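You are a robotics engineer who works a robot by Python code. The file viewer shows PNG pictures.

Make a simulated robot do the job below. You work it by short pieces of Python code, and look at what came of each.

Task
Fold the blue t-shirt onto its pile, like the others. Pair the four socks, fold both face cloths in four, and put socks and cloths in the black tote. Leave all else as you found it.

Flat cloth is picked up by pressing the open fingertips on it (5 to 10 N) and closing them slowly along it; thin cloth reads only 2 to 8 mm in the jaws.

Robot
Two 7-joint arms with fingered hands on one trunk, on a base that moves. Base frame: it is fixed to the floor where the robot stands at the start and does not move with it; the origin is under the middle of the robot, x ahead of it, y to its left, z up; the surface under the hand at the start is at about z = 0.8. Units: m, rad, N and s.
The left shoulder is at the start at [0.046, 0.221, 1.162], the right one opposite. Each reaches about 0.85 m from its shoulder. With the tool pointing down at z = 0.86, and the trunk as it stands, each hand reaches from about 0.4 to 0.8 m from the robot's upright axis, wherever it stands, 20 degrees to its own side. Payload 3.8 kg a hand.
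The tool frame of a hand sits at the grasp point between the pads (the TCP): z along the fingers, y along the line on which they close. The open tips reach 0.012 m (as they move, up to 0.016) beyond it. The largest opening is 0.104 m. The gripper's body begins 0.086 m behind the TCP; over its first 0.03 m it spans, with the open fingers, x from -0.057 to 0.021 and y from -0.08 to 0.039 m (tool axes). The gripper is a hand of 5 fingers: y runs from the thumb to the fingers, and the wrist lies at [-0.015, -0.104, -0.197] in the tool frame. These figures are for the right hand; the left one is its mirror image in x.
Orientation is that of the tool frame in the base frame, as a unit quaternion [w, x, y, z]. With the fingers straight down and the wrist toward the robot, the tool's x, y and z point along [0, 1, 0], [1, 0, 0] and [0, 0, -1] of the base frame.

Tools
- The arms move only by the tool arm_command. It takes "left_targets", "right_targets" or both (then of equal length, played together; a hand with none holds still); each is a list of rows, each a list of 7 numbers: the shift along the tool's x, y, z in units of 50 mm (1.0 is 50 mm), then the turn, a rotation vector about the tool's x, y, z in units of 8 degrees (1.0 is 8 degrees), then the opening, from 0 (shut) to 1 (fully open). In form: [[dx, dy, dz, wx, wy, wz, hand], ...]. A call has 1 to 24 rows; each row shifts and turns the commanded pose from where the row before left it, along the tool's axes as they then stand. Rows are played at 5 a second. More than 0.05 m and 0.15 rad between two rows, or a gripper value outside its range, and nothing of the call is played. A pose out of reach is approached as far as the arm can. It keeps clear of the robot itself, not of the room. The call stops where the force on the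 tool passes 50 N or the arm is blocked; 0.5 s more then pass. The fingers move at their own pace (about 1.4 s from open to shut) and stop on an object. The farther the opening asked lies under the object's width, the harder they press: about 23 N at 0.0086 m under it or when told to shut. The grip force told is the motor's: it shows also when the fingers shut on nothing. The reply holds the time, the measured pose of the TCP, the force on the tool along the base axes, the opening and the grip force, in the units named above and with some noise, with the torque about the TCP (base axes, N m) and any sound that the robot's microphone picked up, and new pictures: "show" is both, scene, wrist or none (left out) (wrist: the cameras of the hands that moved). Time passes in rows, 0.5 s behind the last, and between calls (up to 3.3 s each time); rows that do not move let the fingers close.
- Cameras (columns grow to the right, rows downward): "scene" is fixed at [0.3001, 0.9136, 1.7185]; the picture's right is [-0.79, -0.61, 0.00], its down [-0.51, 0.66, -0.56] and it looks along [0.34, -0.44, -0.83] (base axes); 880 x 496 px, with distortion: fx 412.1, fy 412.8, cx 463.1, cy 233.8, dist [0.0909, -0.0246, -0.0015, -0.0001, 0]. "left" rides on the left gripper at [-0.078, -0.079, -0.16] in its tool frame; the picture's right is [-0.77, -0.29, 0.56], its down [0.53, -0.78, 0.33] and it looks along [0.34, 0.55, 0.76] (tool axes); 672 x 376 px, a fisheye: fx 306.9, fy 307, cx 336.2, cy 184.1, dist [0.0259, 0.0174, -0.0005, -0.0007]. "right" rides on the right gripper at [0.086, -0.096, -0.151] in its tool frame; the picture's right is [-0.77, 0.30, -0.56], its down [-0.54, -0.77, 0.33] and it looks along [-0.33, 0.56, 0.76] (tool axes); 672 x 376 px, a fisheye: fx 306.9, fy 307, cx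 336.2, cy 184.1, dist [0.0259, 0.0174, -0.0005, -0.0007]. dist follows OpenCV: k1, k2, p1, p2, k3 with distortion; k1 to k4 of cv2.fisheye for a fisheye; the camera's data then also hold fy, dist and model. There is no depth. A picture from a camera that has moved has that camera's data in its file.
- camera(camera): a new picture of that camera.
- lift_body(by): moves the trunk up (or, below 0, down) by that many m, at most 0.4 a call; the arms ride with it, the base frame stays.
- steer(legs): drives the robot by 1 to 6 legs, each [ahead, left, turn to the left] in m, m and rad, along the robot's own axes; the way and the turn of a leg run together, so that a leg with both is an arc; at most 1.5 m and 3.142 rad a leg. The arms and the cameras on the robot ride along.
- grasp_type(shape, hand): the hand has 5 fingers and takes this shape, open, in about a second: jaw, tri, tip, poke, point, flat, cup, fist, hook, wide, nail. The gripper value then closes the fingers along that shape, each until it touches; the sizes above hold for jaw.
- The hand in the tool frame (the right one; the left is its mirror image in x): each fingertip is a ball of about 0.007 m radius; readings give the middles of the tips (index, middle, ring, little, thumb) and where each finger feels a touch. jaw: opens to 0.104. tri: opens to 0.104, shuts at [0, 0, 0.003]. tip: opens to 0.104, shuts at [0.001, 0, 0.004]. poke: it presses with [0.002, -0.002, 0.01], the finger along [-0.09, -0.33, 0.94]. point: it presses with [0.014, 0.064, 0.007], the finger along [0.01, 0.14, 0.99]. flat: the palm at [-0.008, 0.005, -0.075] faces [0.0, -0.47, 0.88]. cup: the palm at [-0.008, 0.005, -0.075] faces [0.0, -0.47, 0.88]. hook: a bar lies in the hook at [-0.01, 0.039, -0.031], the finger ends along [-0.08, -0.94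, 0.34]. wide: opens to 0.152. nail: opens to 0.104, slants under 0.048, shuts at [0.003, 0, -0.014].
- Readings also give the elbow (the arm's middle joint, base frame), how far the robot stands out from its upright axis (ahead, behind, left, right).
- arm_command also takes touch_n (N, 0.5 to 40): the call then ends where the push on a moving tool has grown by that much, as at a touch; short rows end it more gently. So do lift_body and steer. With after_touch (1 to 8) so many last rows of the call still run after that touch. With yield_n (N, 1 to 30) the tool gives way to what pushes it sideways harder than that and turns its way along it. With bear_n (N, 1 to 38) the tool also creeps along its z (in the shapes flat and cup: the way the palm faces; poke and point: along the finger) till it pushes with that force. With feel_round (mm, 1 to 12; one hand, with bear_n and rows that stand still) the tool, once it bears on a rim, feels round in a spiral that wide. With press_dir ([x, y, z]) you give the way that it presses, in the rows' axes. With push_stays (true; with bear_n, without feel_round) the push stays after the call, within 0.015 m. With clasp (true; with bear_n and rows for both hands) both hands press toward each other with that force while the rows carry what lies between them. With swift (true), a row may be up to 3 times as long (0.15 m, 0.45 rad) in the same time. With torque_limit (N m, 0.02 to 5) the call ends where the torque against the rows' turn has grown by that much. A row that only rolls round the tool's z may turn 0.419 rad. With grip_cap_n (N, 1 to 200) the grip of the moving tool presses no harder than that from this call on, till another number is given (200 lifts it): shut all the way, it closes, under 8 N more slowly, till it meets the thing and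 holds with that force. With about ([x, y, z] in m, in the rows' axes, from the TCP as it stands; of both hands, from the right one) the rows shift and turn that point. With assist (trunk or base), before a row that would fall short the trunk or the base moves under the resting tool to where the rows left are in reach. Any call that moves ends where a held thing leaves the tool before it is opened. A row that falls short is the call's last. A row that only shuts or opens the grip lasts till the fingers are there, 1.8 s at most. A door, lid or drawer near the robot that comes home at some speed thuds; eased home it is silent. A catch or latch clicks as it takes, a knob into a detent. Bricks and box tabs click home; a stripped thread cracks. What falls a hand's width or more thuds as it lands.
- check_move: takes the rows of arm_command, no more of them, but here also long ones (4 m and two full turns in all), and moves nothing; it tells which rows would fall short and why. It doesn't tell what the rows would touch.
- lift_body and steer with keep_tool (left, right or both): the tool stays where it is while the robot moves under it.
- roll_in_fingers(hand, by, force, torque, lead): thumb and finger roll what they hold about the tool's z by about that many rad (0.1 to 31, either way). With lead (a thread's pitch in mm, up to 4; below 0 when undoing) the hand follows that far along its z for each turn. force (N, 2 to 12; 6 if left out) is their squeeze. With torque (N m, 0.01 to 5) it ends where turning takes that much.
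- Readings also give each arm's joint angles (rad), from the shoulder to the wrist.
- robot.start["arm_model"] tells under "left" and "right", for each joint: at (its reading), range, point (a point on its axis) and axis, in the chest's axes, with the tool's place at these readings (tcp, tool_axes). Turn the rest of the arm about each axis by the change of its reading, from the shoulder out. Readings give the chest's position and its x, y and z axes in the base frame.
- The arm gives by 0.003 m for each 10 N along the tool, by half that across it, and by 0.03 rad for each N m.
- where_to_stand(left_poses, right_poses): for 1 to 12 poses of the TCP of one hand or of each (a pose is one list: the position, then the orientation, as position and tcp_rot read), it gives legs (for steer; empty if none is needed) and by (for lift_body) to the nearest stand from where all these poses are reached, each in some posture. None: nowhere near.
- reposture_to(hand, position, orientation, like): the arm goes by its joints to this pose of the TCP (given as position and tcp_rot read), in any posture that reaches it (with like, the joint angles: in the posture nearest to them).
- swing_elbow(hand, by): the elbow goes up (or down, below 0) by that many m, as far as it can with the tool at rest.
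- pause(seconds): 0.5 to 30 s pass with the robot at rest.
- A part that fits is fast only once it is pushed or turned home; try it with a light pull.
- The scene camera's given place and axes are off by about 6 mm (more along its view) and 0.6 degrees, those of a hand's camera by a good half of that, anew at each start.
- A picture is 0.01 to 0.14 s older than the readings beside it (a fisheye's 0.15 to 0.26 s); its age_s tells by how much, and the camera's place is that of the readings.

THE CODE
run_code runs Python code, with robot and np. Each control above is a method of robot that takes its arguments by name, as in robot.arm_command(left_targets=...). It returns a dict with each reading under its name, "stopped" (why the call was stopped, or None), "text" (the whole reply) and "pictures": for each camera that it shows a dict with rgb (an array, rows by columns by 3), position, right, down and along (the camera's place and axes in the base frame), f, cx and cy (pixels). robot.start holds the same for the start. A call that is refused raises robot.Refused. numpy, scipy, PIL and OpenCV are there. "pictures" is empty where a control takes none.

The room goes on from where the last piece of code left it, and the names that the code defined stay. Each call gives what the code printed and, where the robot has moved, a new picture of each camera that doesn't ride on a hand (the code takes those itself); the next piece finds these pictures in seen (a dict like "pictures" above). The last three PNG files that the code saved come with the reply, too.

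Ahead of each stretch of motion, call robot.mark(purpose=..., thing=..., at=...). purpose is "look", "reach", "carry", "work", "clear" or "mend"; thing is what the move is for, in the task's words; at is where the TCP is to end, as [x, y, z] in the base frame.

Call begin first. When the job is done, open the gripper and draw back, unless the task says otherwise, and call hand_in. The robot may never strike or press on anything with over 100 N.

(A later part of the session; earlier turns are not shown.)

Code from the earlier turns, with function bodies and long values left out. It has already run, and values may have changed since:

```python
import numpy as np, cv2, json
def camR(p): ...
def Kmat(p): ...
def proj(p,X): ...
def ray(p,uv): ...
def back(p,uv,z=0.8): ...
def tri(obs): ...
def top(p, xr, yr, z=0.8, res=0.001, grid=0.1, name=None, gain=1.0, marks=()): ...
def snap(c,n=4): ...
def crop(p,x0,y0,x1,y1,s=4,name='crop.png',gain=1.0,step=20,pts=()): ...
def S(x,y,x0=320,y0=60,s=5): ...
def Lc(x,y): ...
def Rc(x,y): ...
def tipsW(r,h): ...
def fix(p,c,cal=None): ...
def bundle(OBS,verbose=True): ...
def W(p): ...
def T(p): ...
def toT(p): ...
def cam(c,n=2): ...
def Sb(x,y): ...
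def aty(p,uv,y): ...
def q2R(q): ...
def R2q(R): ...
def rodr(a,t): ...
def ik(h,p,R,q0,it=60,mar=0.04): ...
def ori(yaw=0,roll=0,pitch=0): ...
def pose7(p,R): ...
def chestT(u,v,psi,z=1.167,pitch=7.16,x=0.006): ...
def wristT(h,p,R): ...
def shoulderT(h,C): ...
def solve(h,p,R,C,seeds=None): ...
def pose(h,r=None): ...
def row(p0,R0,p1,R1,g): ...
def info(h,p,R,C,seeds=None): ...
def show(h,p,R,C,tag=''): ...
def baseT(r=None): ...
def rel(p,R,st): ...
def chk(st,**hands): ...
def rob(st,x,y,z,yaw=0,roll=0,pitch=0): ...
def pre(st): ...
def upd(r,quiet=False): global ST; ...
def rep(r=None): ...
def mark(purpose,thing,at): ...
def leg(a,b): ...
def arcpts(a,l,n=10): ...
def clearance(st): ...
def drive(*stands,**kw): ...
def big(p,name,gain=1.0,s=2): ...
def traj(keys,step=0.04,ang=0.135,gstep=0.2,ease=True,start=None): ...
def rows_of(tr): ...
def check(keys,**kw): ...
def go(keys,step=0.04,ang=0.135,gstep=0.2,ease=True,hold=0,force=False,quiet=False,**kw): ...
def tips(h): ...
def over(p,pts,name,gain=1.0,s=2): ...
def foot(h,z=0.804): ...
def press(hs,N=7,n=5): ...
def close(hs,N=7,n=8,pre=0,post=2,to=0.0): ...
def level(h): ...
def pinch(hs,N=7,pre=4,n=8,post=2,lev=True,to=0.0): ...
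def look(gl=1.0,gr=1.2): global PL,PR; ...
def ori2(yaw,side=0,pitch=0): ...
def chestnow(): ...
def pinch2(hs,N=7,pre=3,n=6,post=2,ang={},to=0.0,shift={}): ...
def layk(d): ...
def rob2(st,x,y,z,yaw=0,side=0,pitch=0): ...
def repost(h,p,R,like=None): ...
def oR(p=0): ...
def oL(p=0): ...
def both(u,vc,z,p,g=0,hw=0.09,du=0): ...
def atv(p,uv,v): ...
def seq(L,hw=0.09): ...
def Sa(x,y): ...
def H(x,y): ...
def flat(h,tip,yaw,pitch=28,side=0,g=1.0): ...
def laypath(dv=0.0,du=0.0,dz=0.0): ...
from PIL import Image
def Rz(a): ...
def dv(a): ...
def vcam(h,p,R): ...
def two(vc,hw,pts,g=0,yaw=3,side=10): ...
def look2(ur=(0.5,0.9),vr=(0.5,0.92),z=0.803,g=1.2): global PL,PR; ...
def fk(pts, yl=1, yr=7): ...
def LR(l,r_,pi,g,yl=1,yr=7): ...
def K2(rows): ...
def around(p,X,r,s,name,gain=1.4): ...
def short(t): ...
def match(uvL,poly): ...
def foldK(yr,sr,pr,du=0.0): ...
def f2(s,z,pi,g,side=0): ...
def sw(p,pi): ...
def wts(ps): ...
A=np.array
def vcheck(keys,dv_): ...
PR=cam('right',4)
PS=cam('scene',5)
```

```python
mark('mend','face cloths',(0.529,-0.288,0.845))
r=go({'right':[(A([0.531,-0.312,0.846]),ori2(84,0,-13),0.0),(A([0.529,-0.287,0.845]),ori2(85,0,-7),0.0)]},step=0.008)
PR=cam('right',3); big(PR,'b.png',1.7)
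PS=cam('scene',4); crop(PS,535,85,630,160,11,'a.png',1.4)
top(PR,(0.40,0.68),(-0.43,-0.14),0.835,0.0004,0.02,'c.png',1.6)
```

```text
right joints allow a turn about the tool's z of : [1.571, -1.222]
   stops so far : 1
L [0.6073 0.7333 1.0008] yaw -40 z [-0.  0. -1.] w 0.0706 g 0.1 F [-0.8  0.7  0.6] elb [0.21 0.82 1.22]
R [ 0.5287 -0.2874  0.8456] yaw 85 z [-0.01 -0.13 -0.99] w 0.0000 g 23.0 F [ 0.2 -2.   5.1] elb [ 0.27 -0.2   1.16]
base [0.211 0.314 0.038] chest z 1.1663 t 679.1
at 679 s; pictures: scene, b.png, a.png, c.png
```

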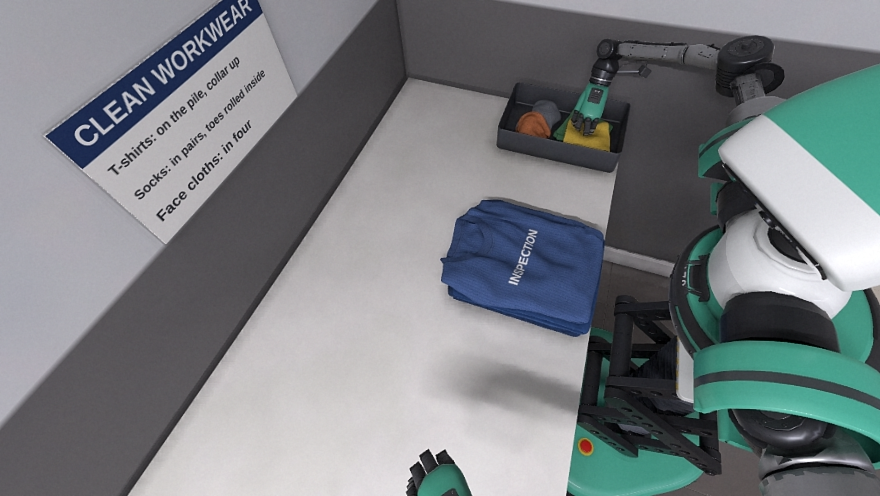

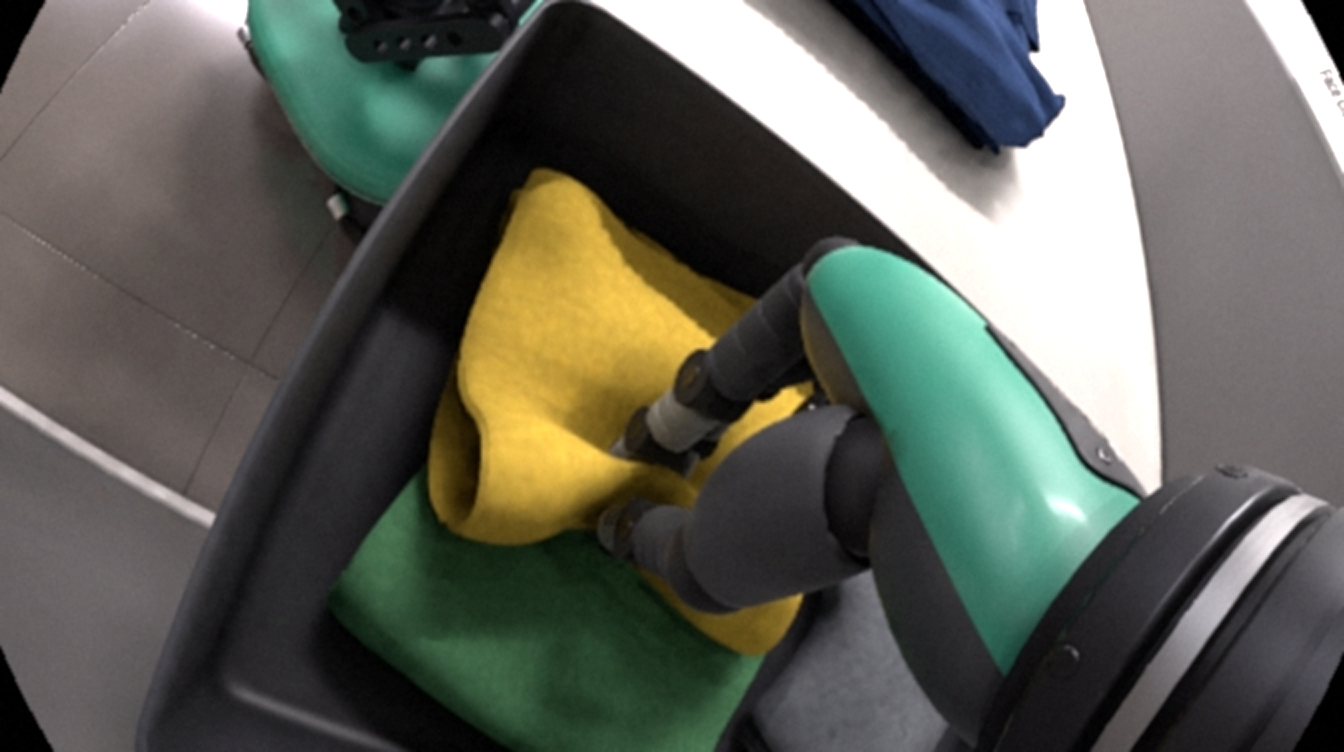

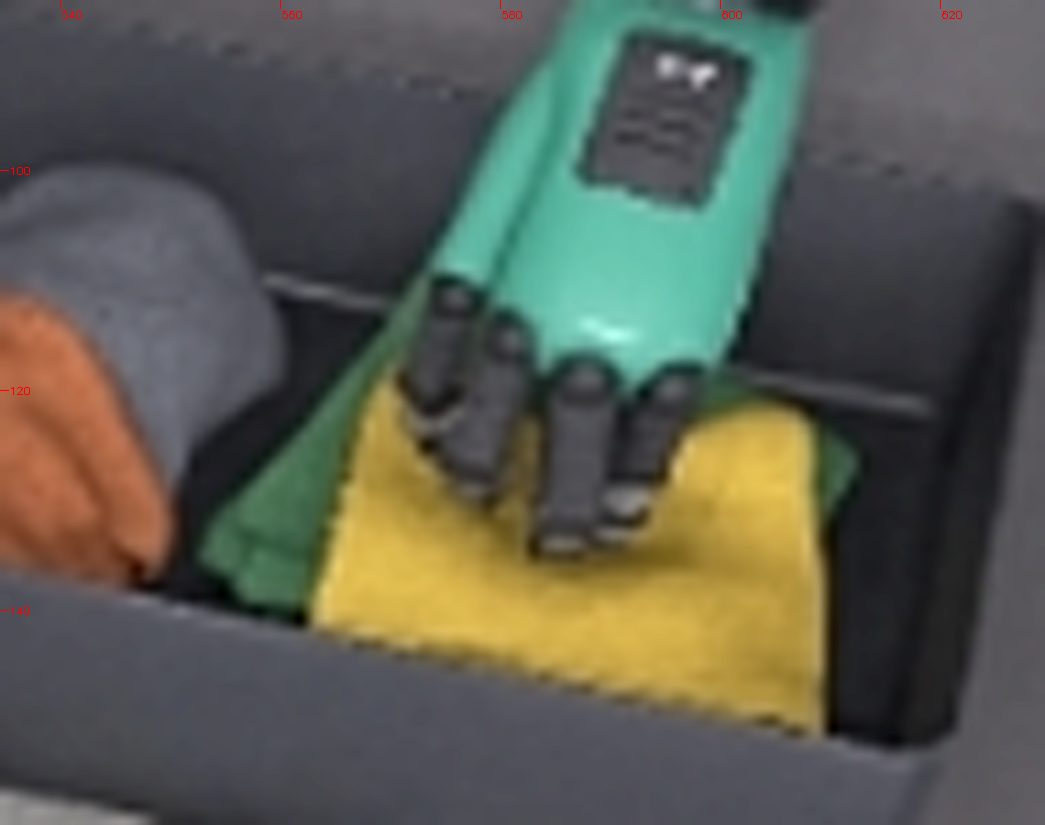

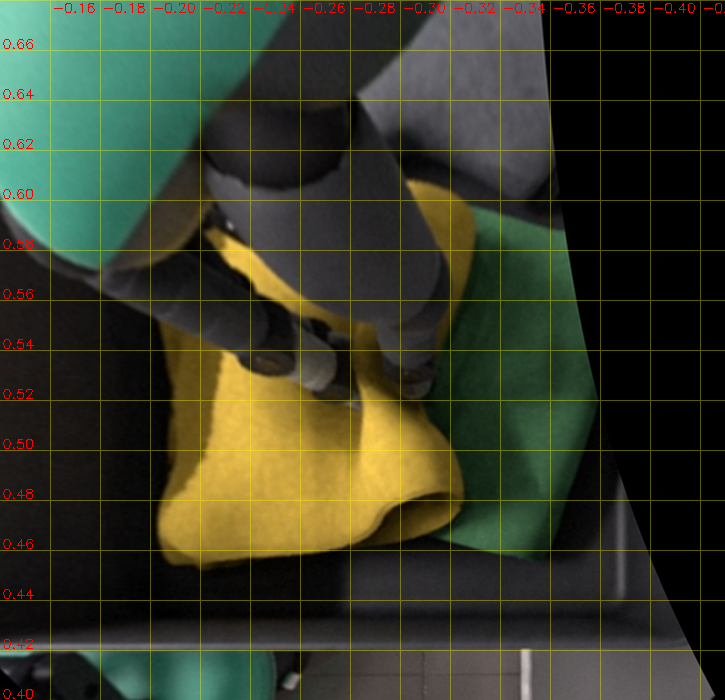

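```python
mark('clear','yellow face cloth',(0.55,-0.19,1.0))
r=go({'right':[(A([0.529,-0.291,0.855]),ori2(85,0,-8),0.14),(A([0.528,-0.297,0.866]),ori2(85,0,-9),0.30),(A([0.528,-0.30,0.89]),ori2(85,0,-10),0.42),(A([0.53,-0.29,0.94]),ori2(85,0,-7),0.55),(A([0.535,-0.275,0.985]),ori2(80,0,-4),0.7)]},step=0.025,gstep=0.1)
PR=cam('right',3); big(PR,'b.png',1.6)
PS=cam('scene',4); crop(PS,490,70,640,180,7,'a.png',1.3)
top(PR,(0.40,0.80),(-0.43,-0.14),0.84,0.0005,0.02,'c.png',1.6)
```

```text
right joints allow a turn about the tool's z of : [1.745, -0.349]
   stops so far : 1
L [0.6076 0.733  1.0009] yaw -40 z [-0.  0. -1.] w 0.0706 g 0.0 F [-0.7  0.2  0.8] elb [0.21 0.82 1.22]
R [ 0.5355 -0.2761  0.9843] yaw 80 z [-0.01 -0.06 -1.  ] w 0.0714 g 0.1 F [-0.1 -0.6  0.1] elb [ 0.25 -0.2   1.18]
base [0.211 0.314 0.038] chest z 1.1663 t 681.7
at 682 s; pictures: scene, b.png, a.png, c.png
```

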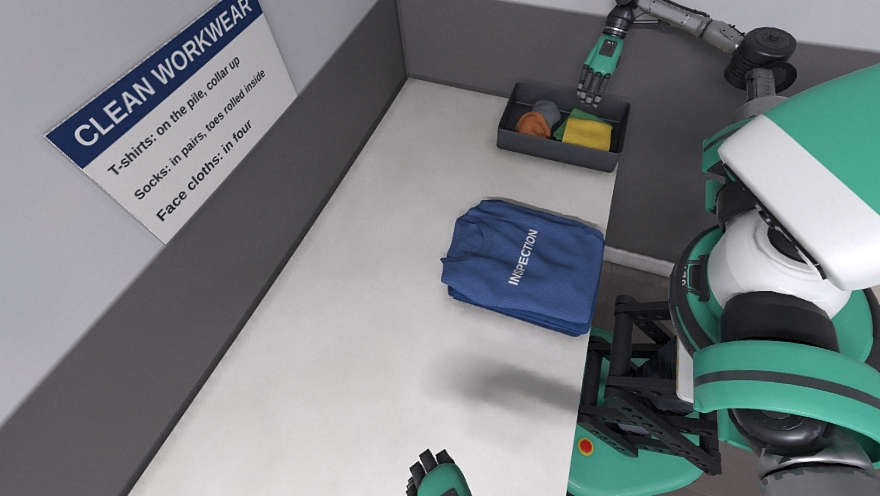

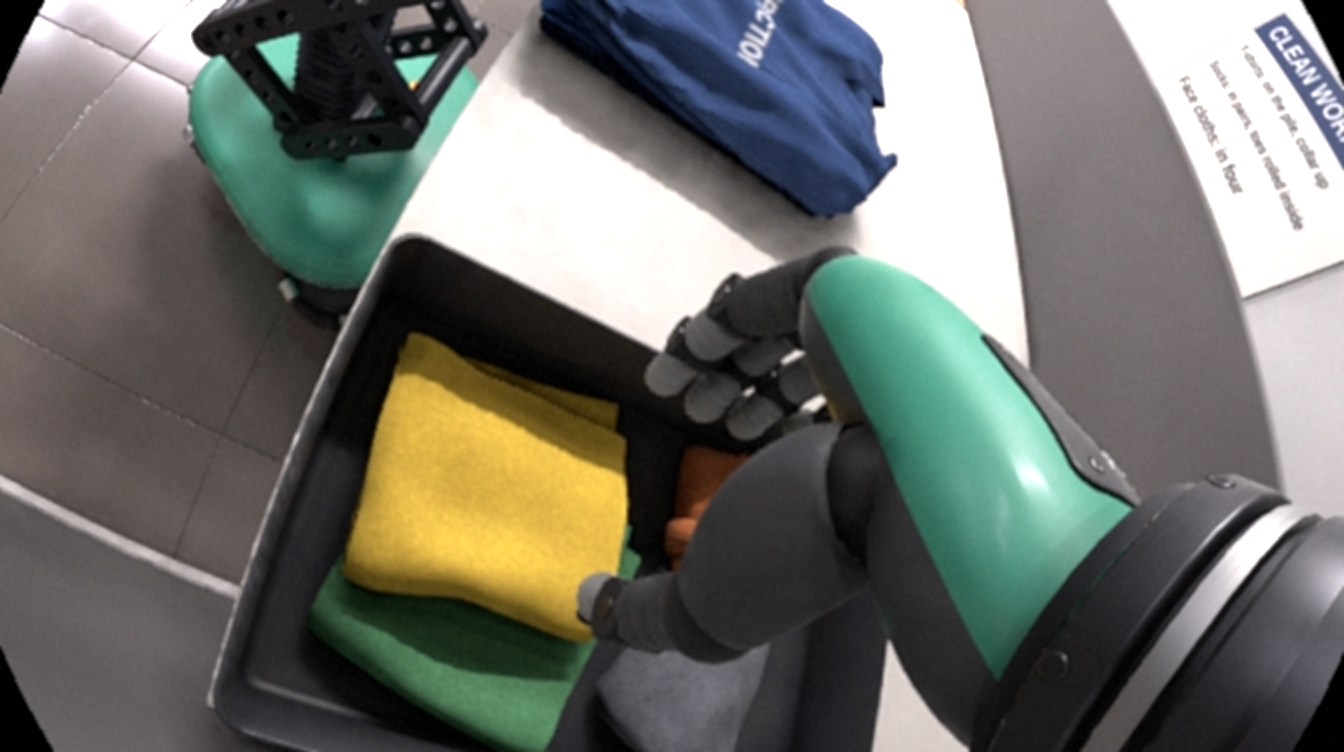

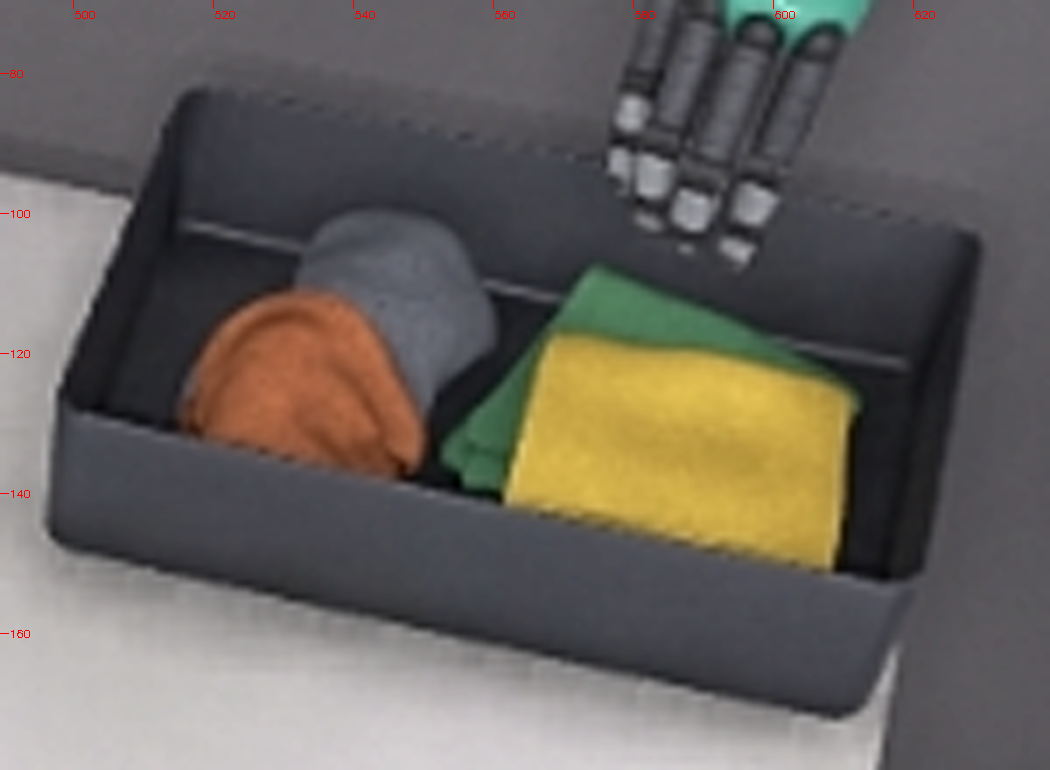

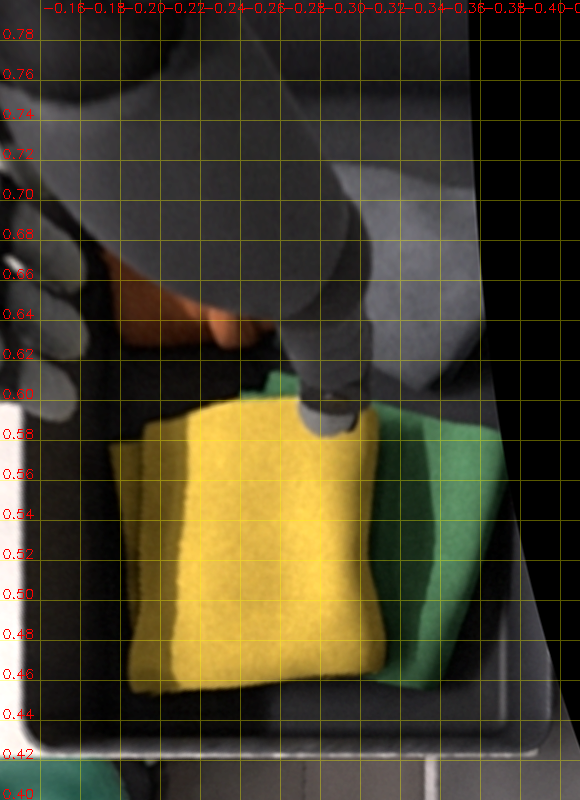

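```python
mark('clear','black tote',(0.50,-0.19,1.05))
r=go({'right':[(A([0.53,-0.235,1.03]),ori2(35,0,0),0.9),(A([0.50,-0.19,1.05]),ori2(-18,0,0),1.0)],
      'left':[(A([0.575,0.70,1.03]),ori2(-35,0,0),0.9),(A([0.54,0.67,1.05]),ori2(-30,0,0),1.0)]},step=0.04)
PR=cam('right',4); big(PR,'b.png',1.7)
PS=cam('scene',4); 
P0=robot.start['pictures']['scene']
a=crop(P0,420,60,660,350,3,None,1.2); b=crop(PS,420,60,660,350,3,None,1.2)
Image.fromarray(np.hstack([a,b])).save('a.png')
top(PR,(0.40,0.82),(-0.43,-0.14),0.84,0.0005,0.02,'c.png',1.8)
```

```text
left joints allow a turn about the tool's z of : [1.745, -0.349]
   right joints allow a turn about the tool's z of : [2.967, -2.094]
   stops so far : 1
L [0.54   0.6705 1.0501] yaw -30 z [ 0.  0. -1.] w 0.1010 g 0.1 F [-0.5  0.8  0.3] elb [0.13 0.78 1.26]
R [ 0.5005 -0.1893  1.0497] yaw -18 z [-0.  0. -1.] w 0.0990 g 0.1 F [ 0.2 -0.2 -0.3] elb [ 0.08 -0.11  1.28]
base [0.211 0.314 0.038] chest z 1.167 t 685.0
at 685 s; pictures: scene, b.png, a.png, c.png
```

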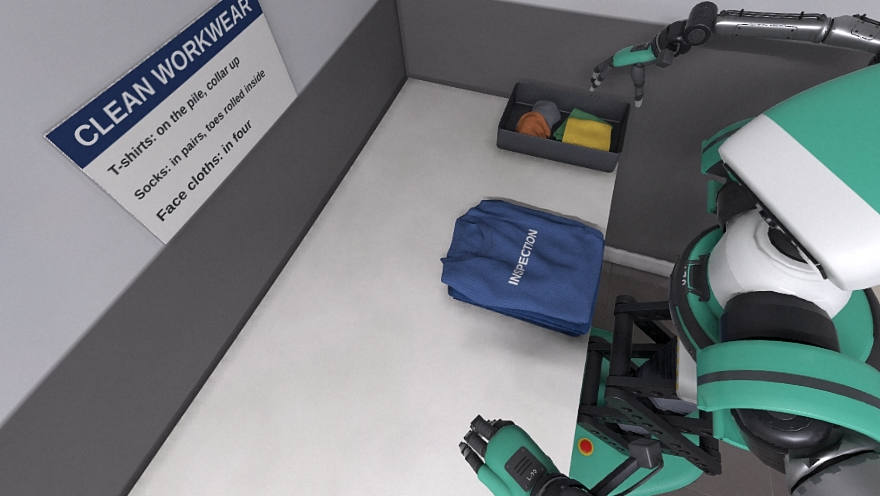

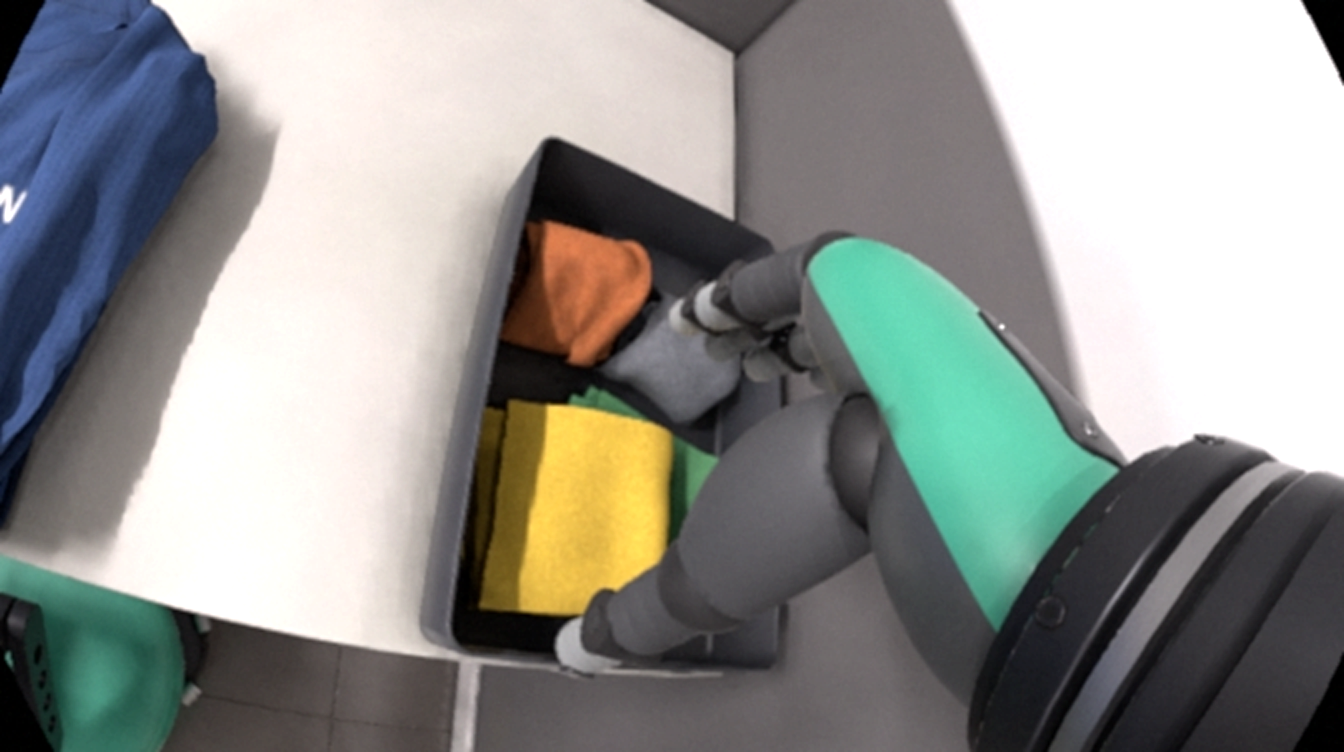

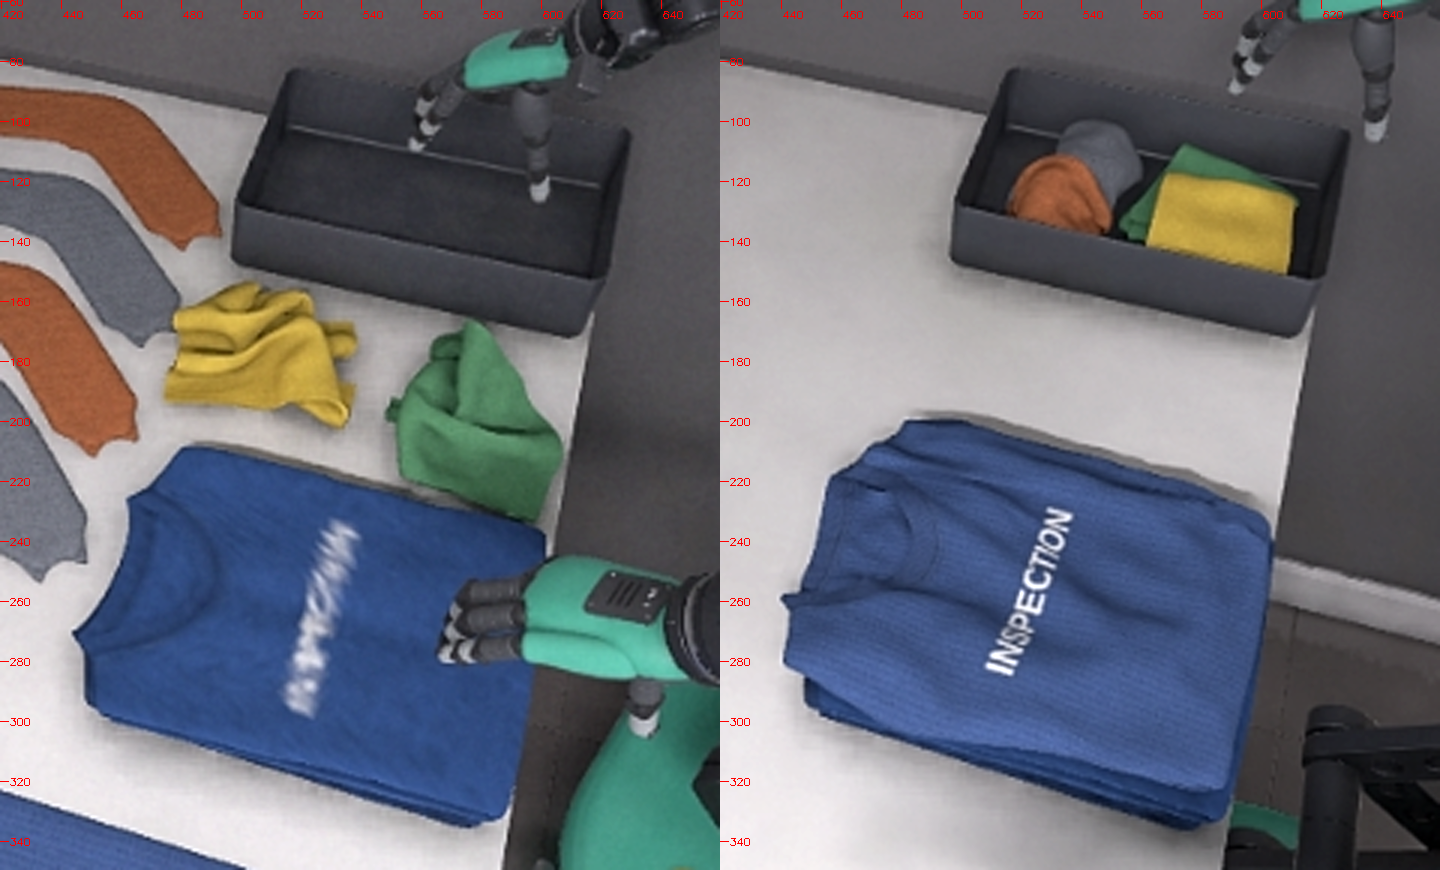

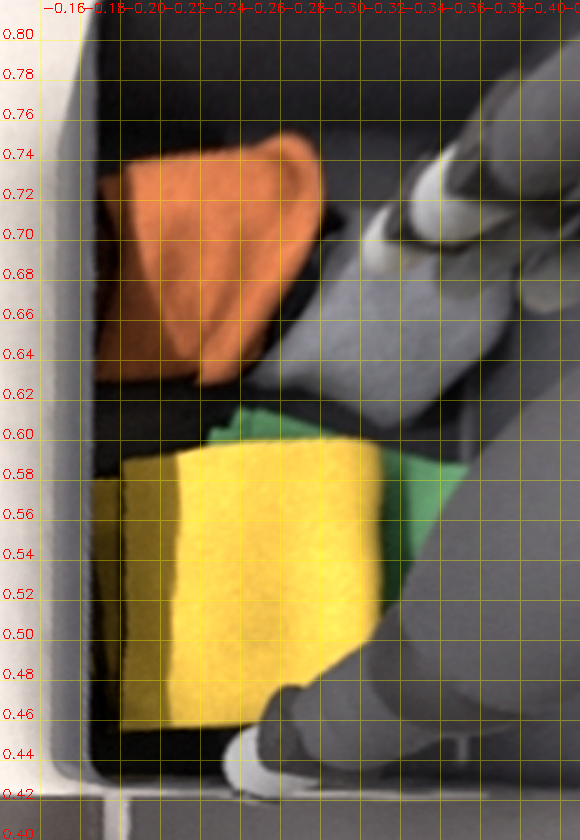

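```python
print('yellow spine far corner',tri([(PR,(334,215)),(PS,(568,118))]))
print('orange top corner',tri([(PR,(323,128)),(PS,(532,112))]))
print('green corner',tri([(PR,(295,194)),(PS,(552.5,134))]))
PL=cam('left',3); big(PL,'c.png',1.0)
top(PS,(0.38,0.86),(0.02,0.42),0.85,0.0006,0.05,'a.png',1.3)
crop(PR,220,60,400,340,4,'b.png',2.0)
```

```text
yellow spine far corner (array([ 0.59820897, -0.3249816 ,  0.84444366]), [1.0854063188211633, 0.5184085187350479])
orange top corner (array([ 0.70683809, -0.27072191,  0.88530585]), [0.33804632451644384, 0.16780947382966174])
green corner (array([ 0.62970738, -0.27405792,  0.81306748]), [2.427302787384398, 1.1805666631873502])
at 685 s; pictures: c.png, a.png, b.png
```

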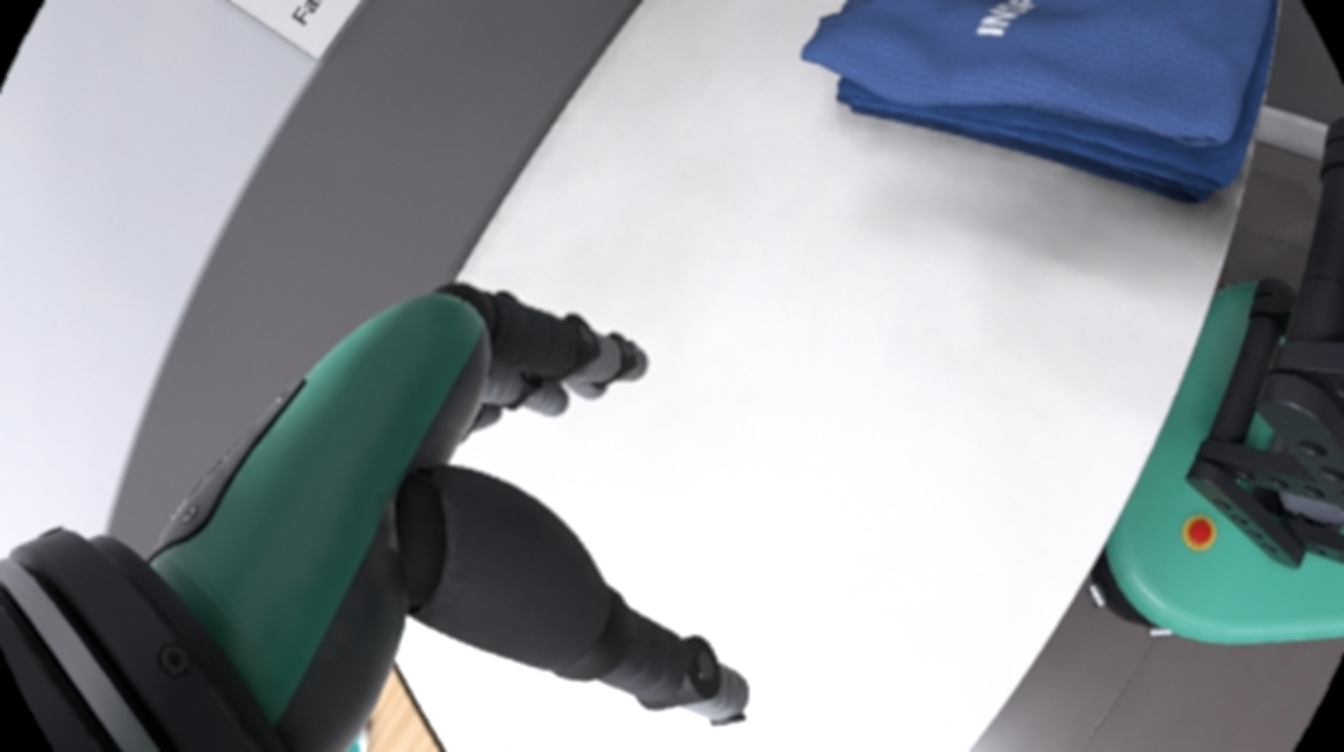

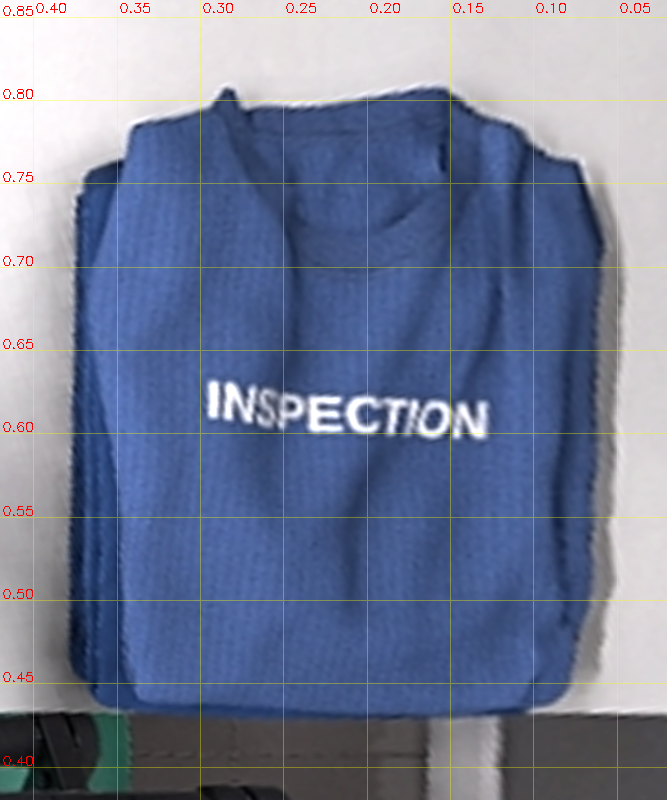

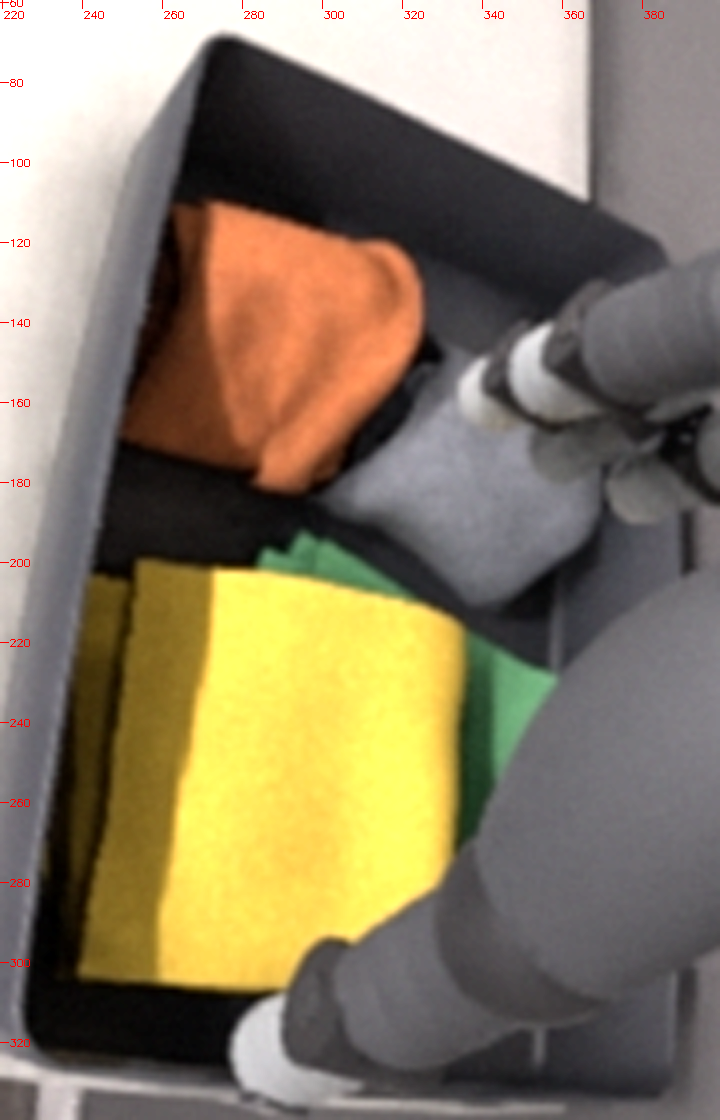

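Request:
hand_in()

```text
Handed in.
```

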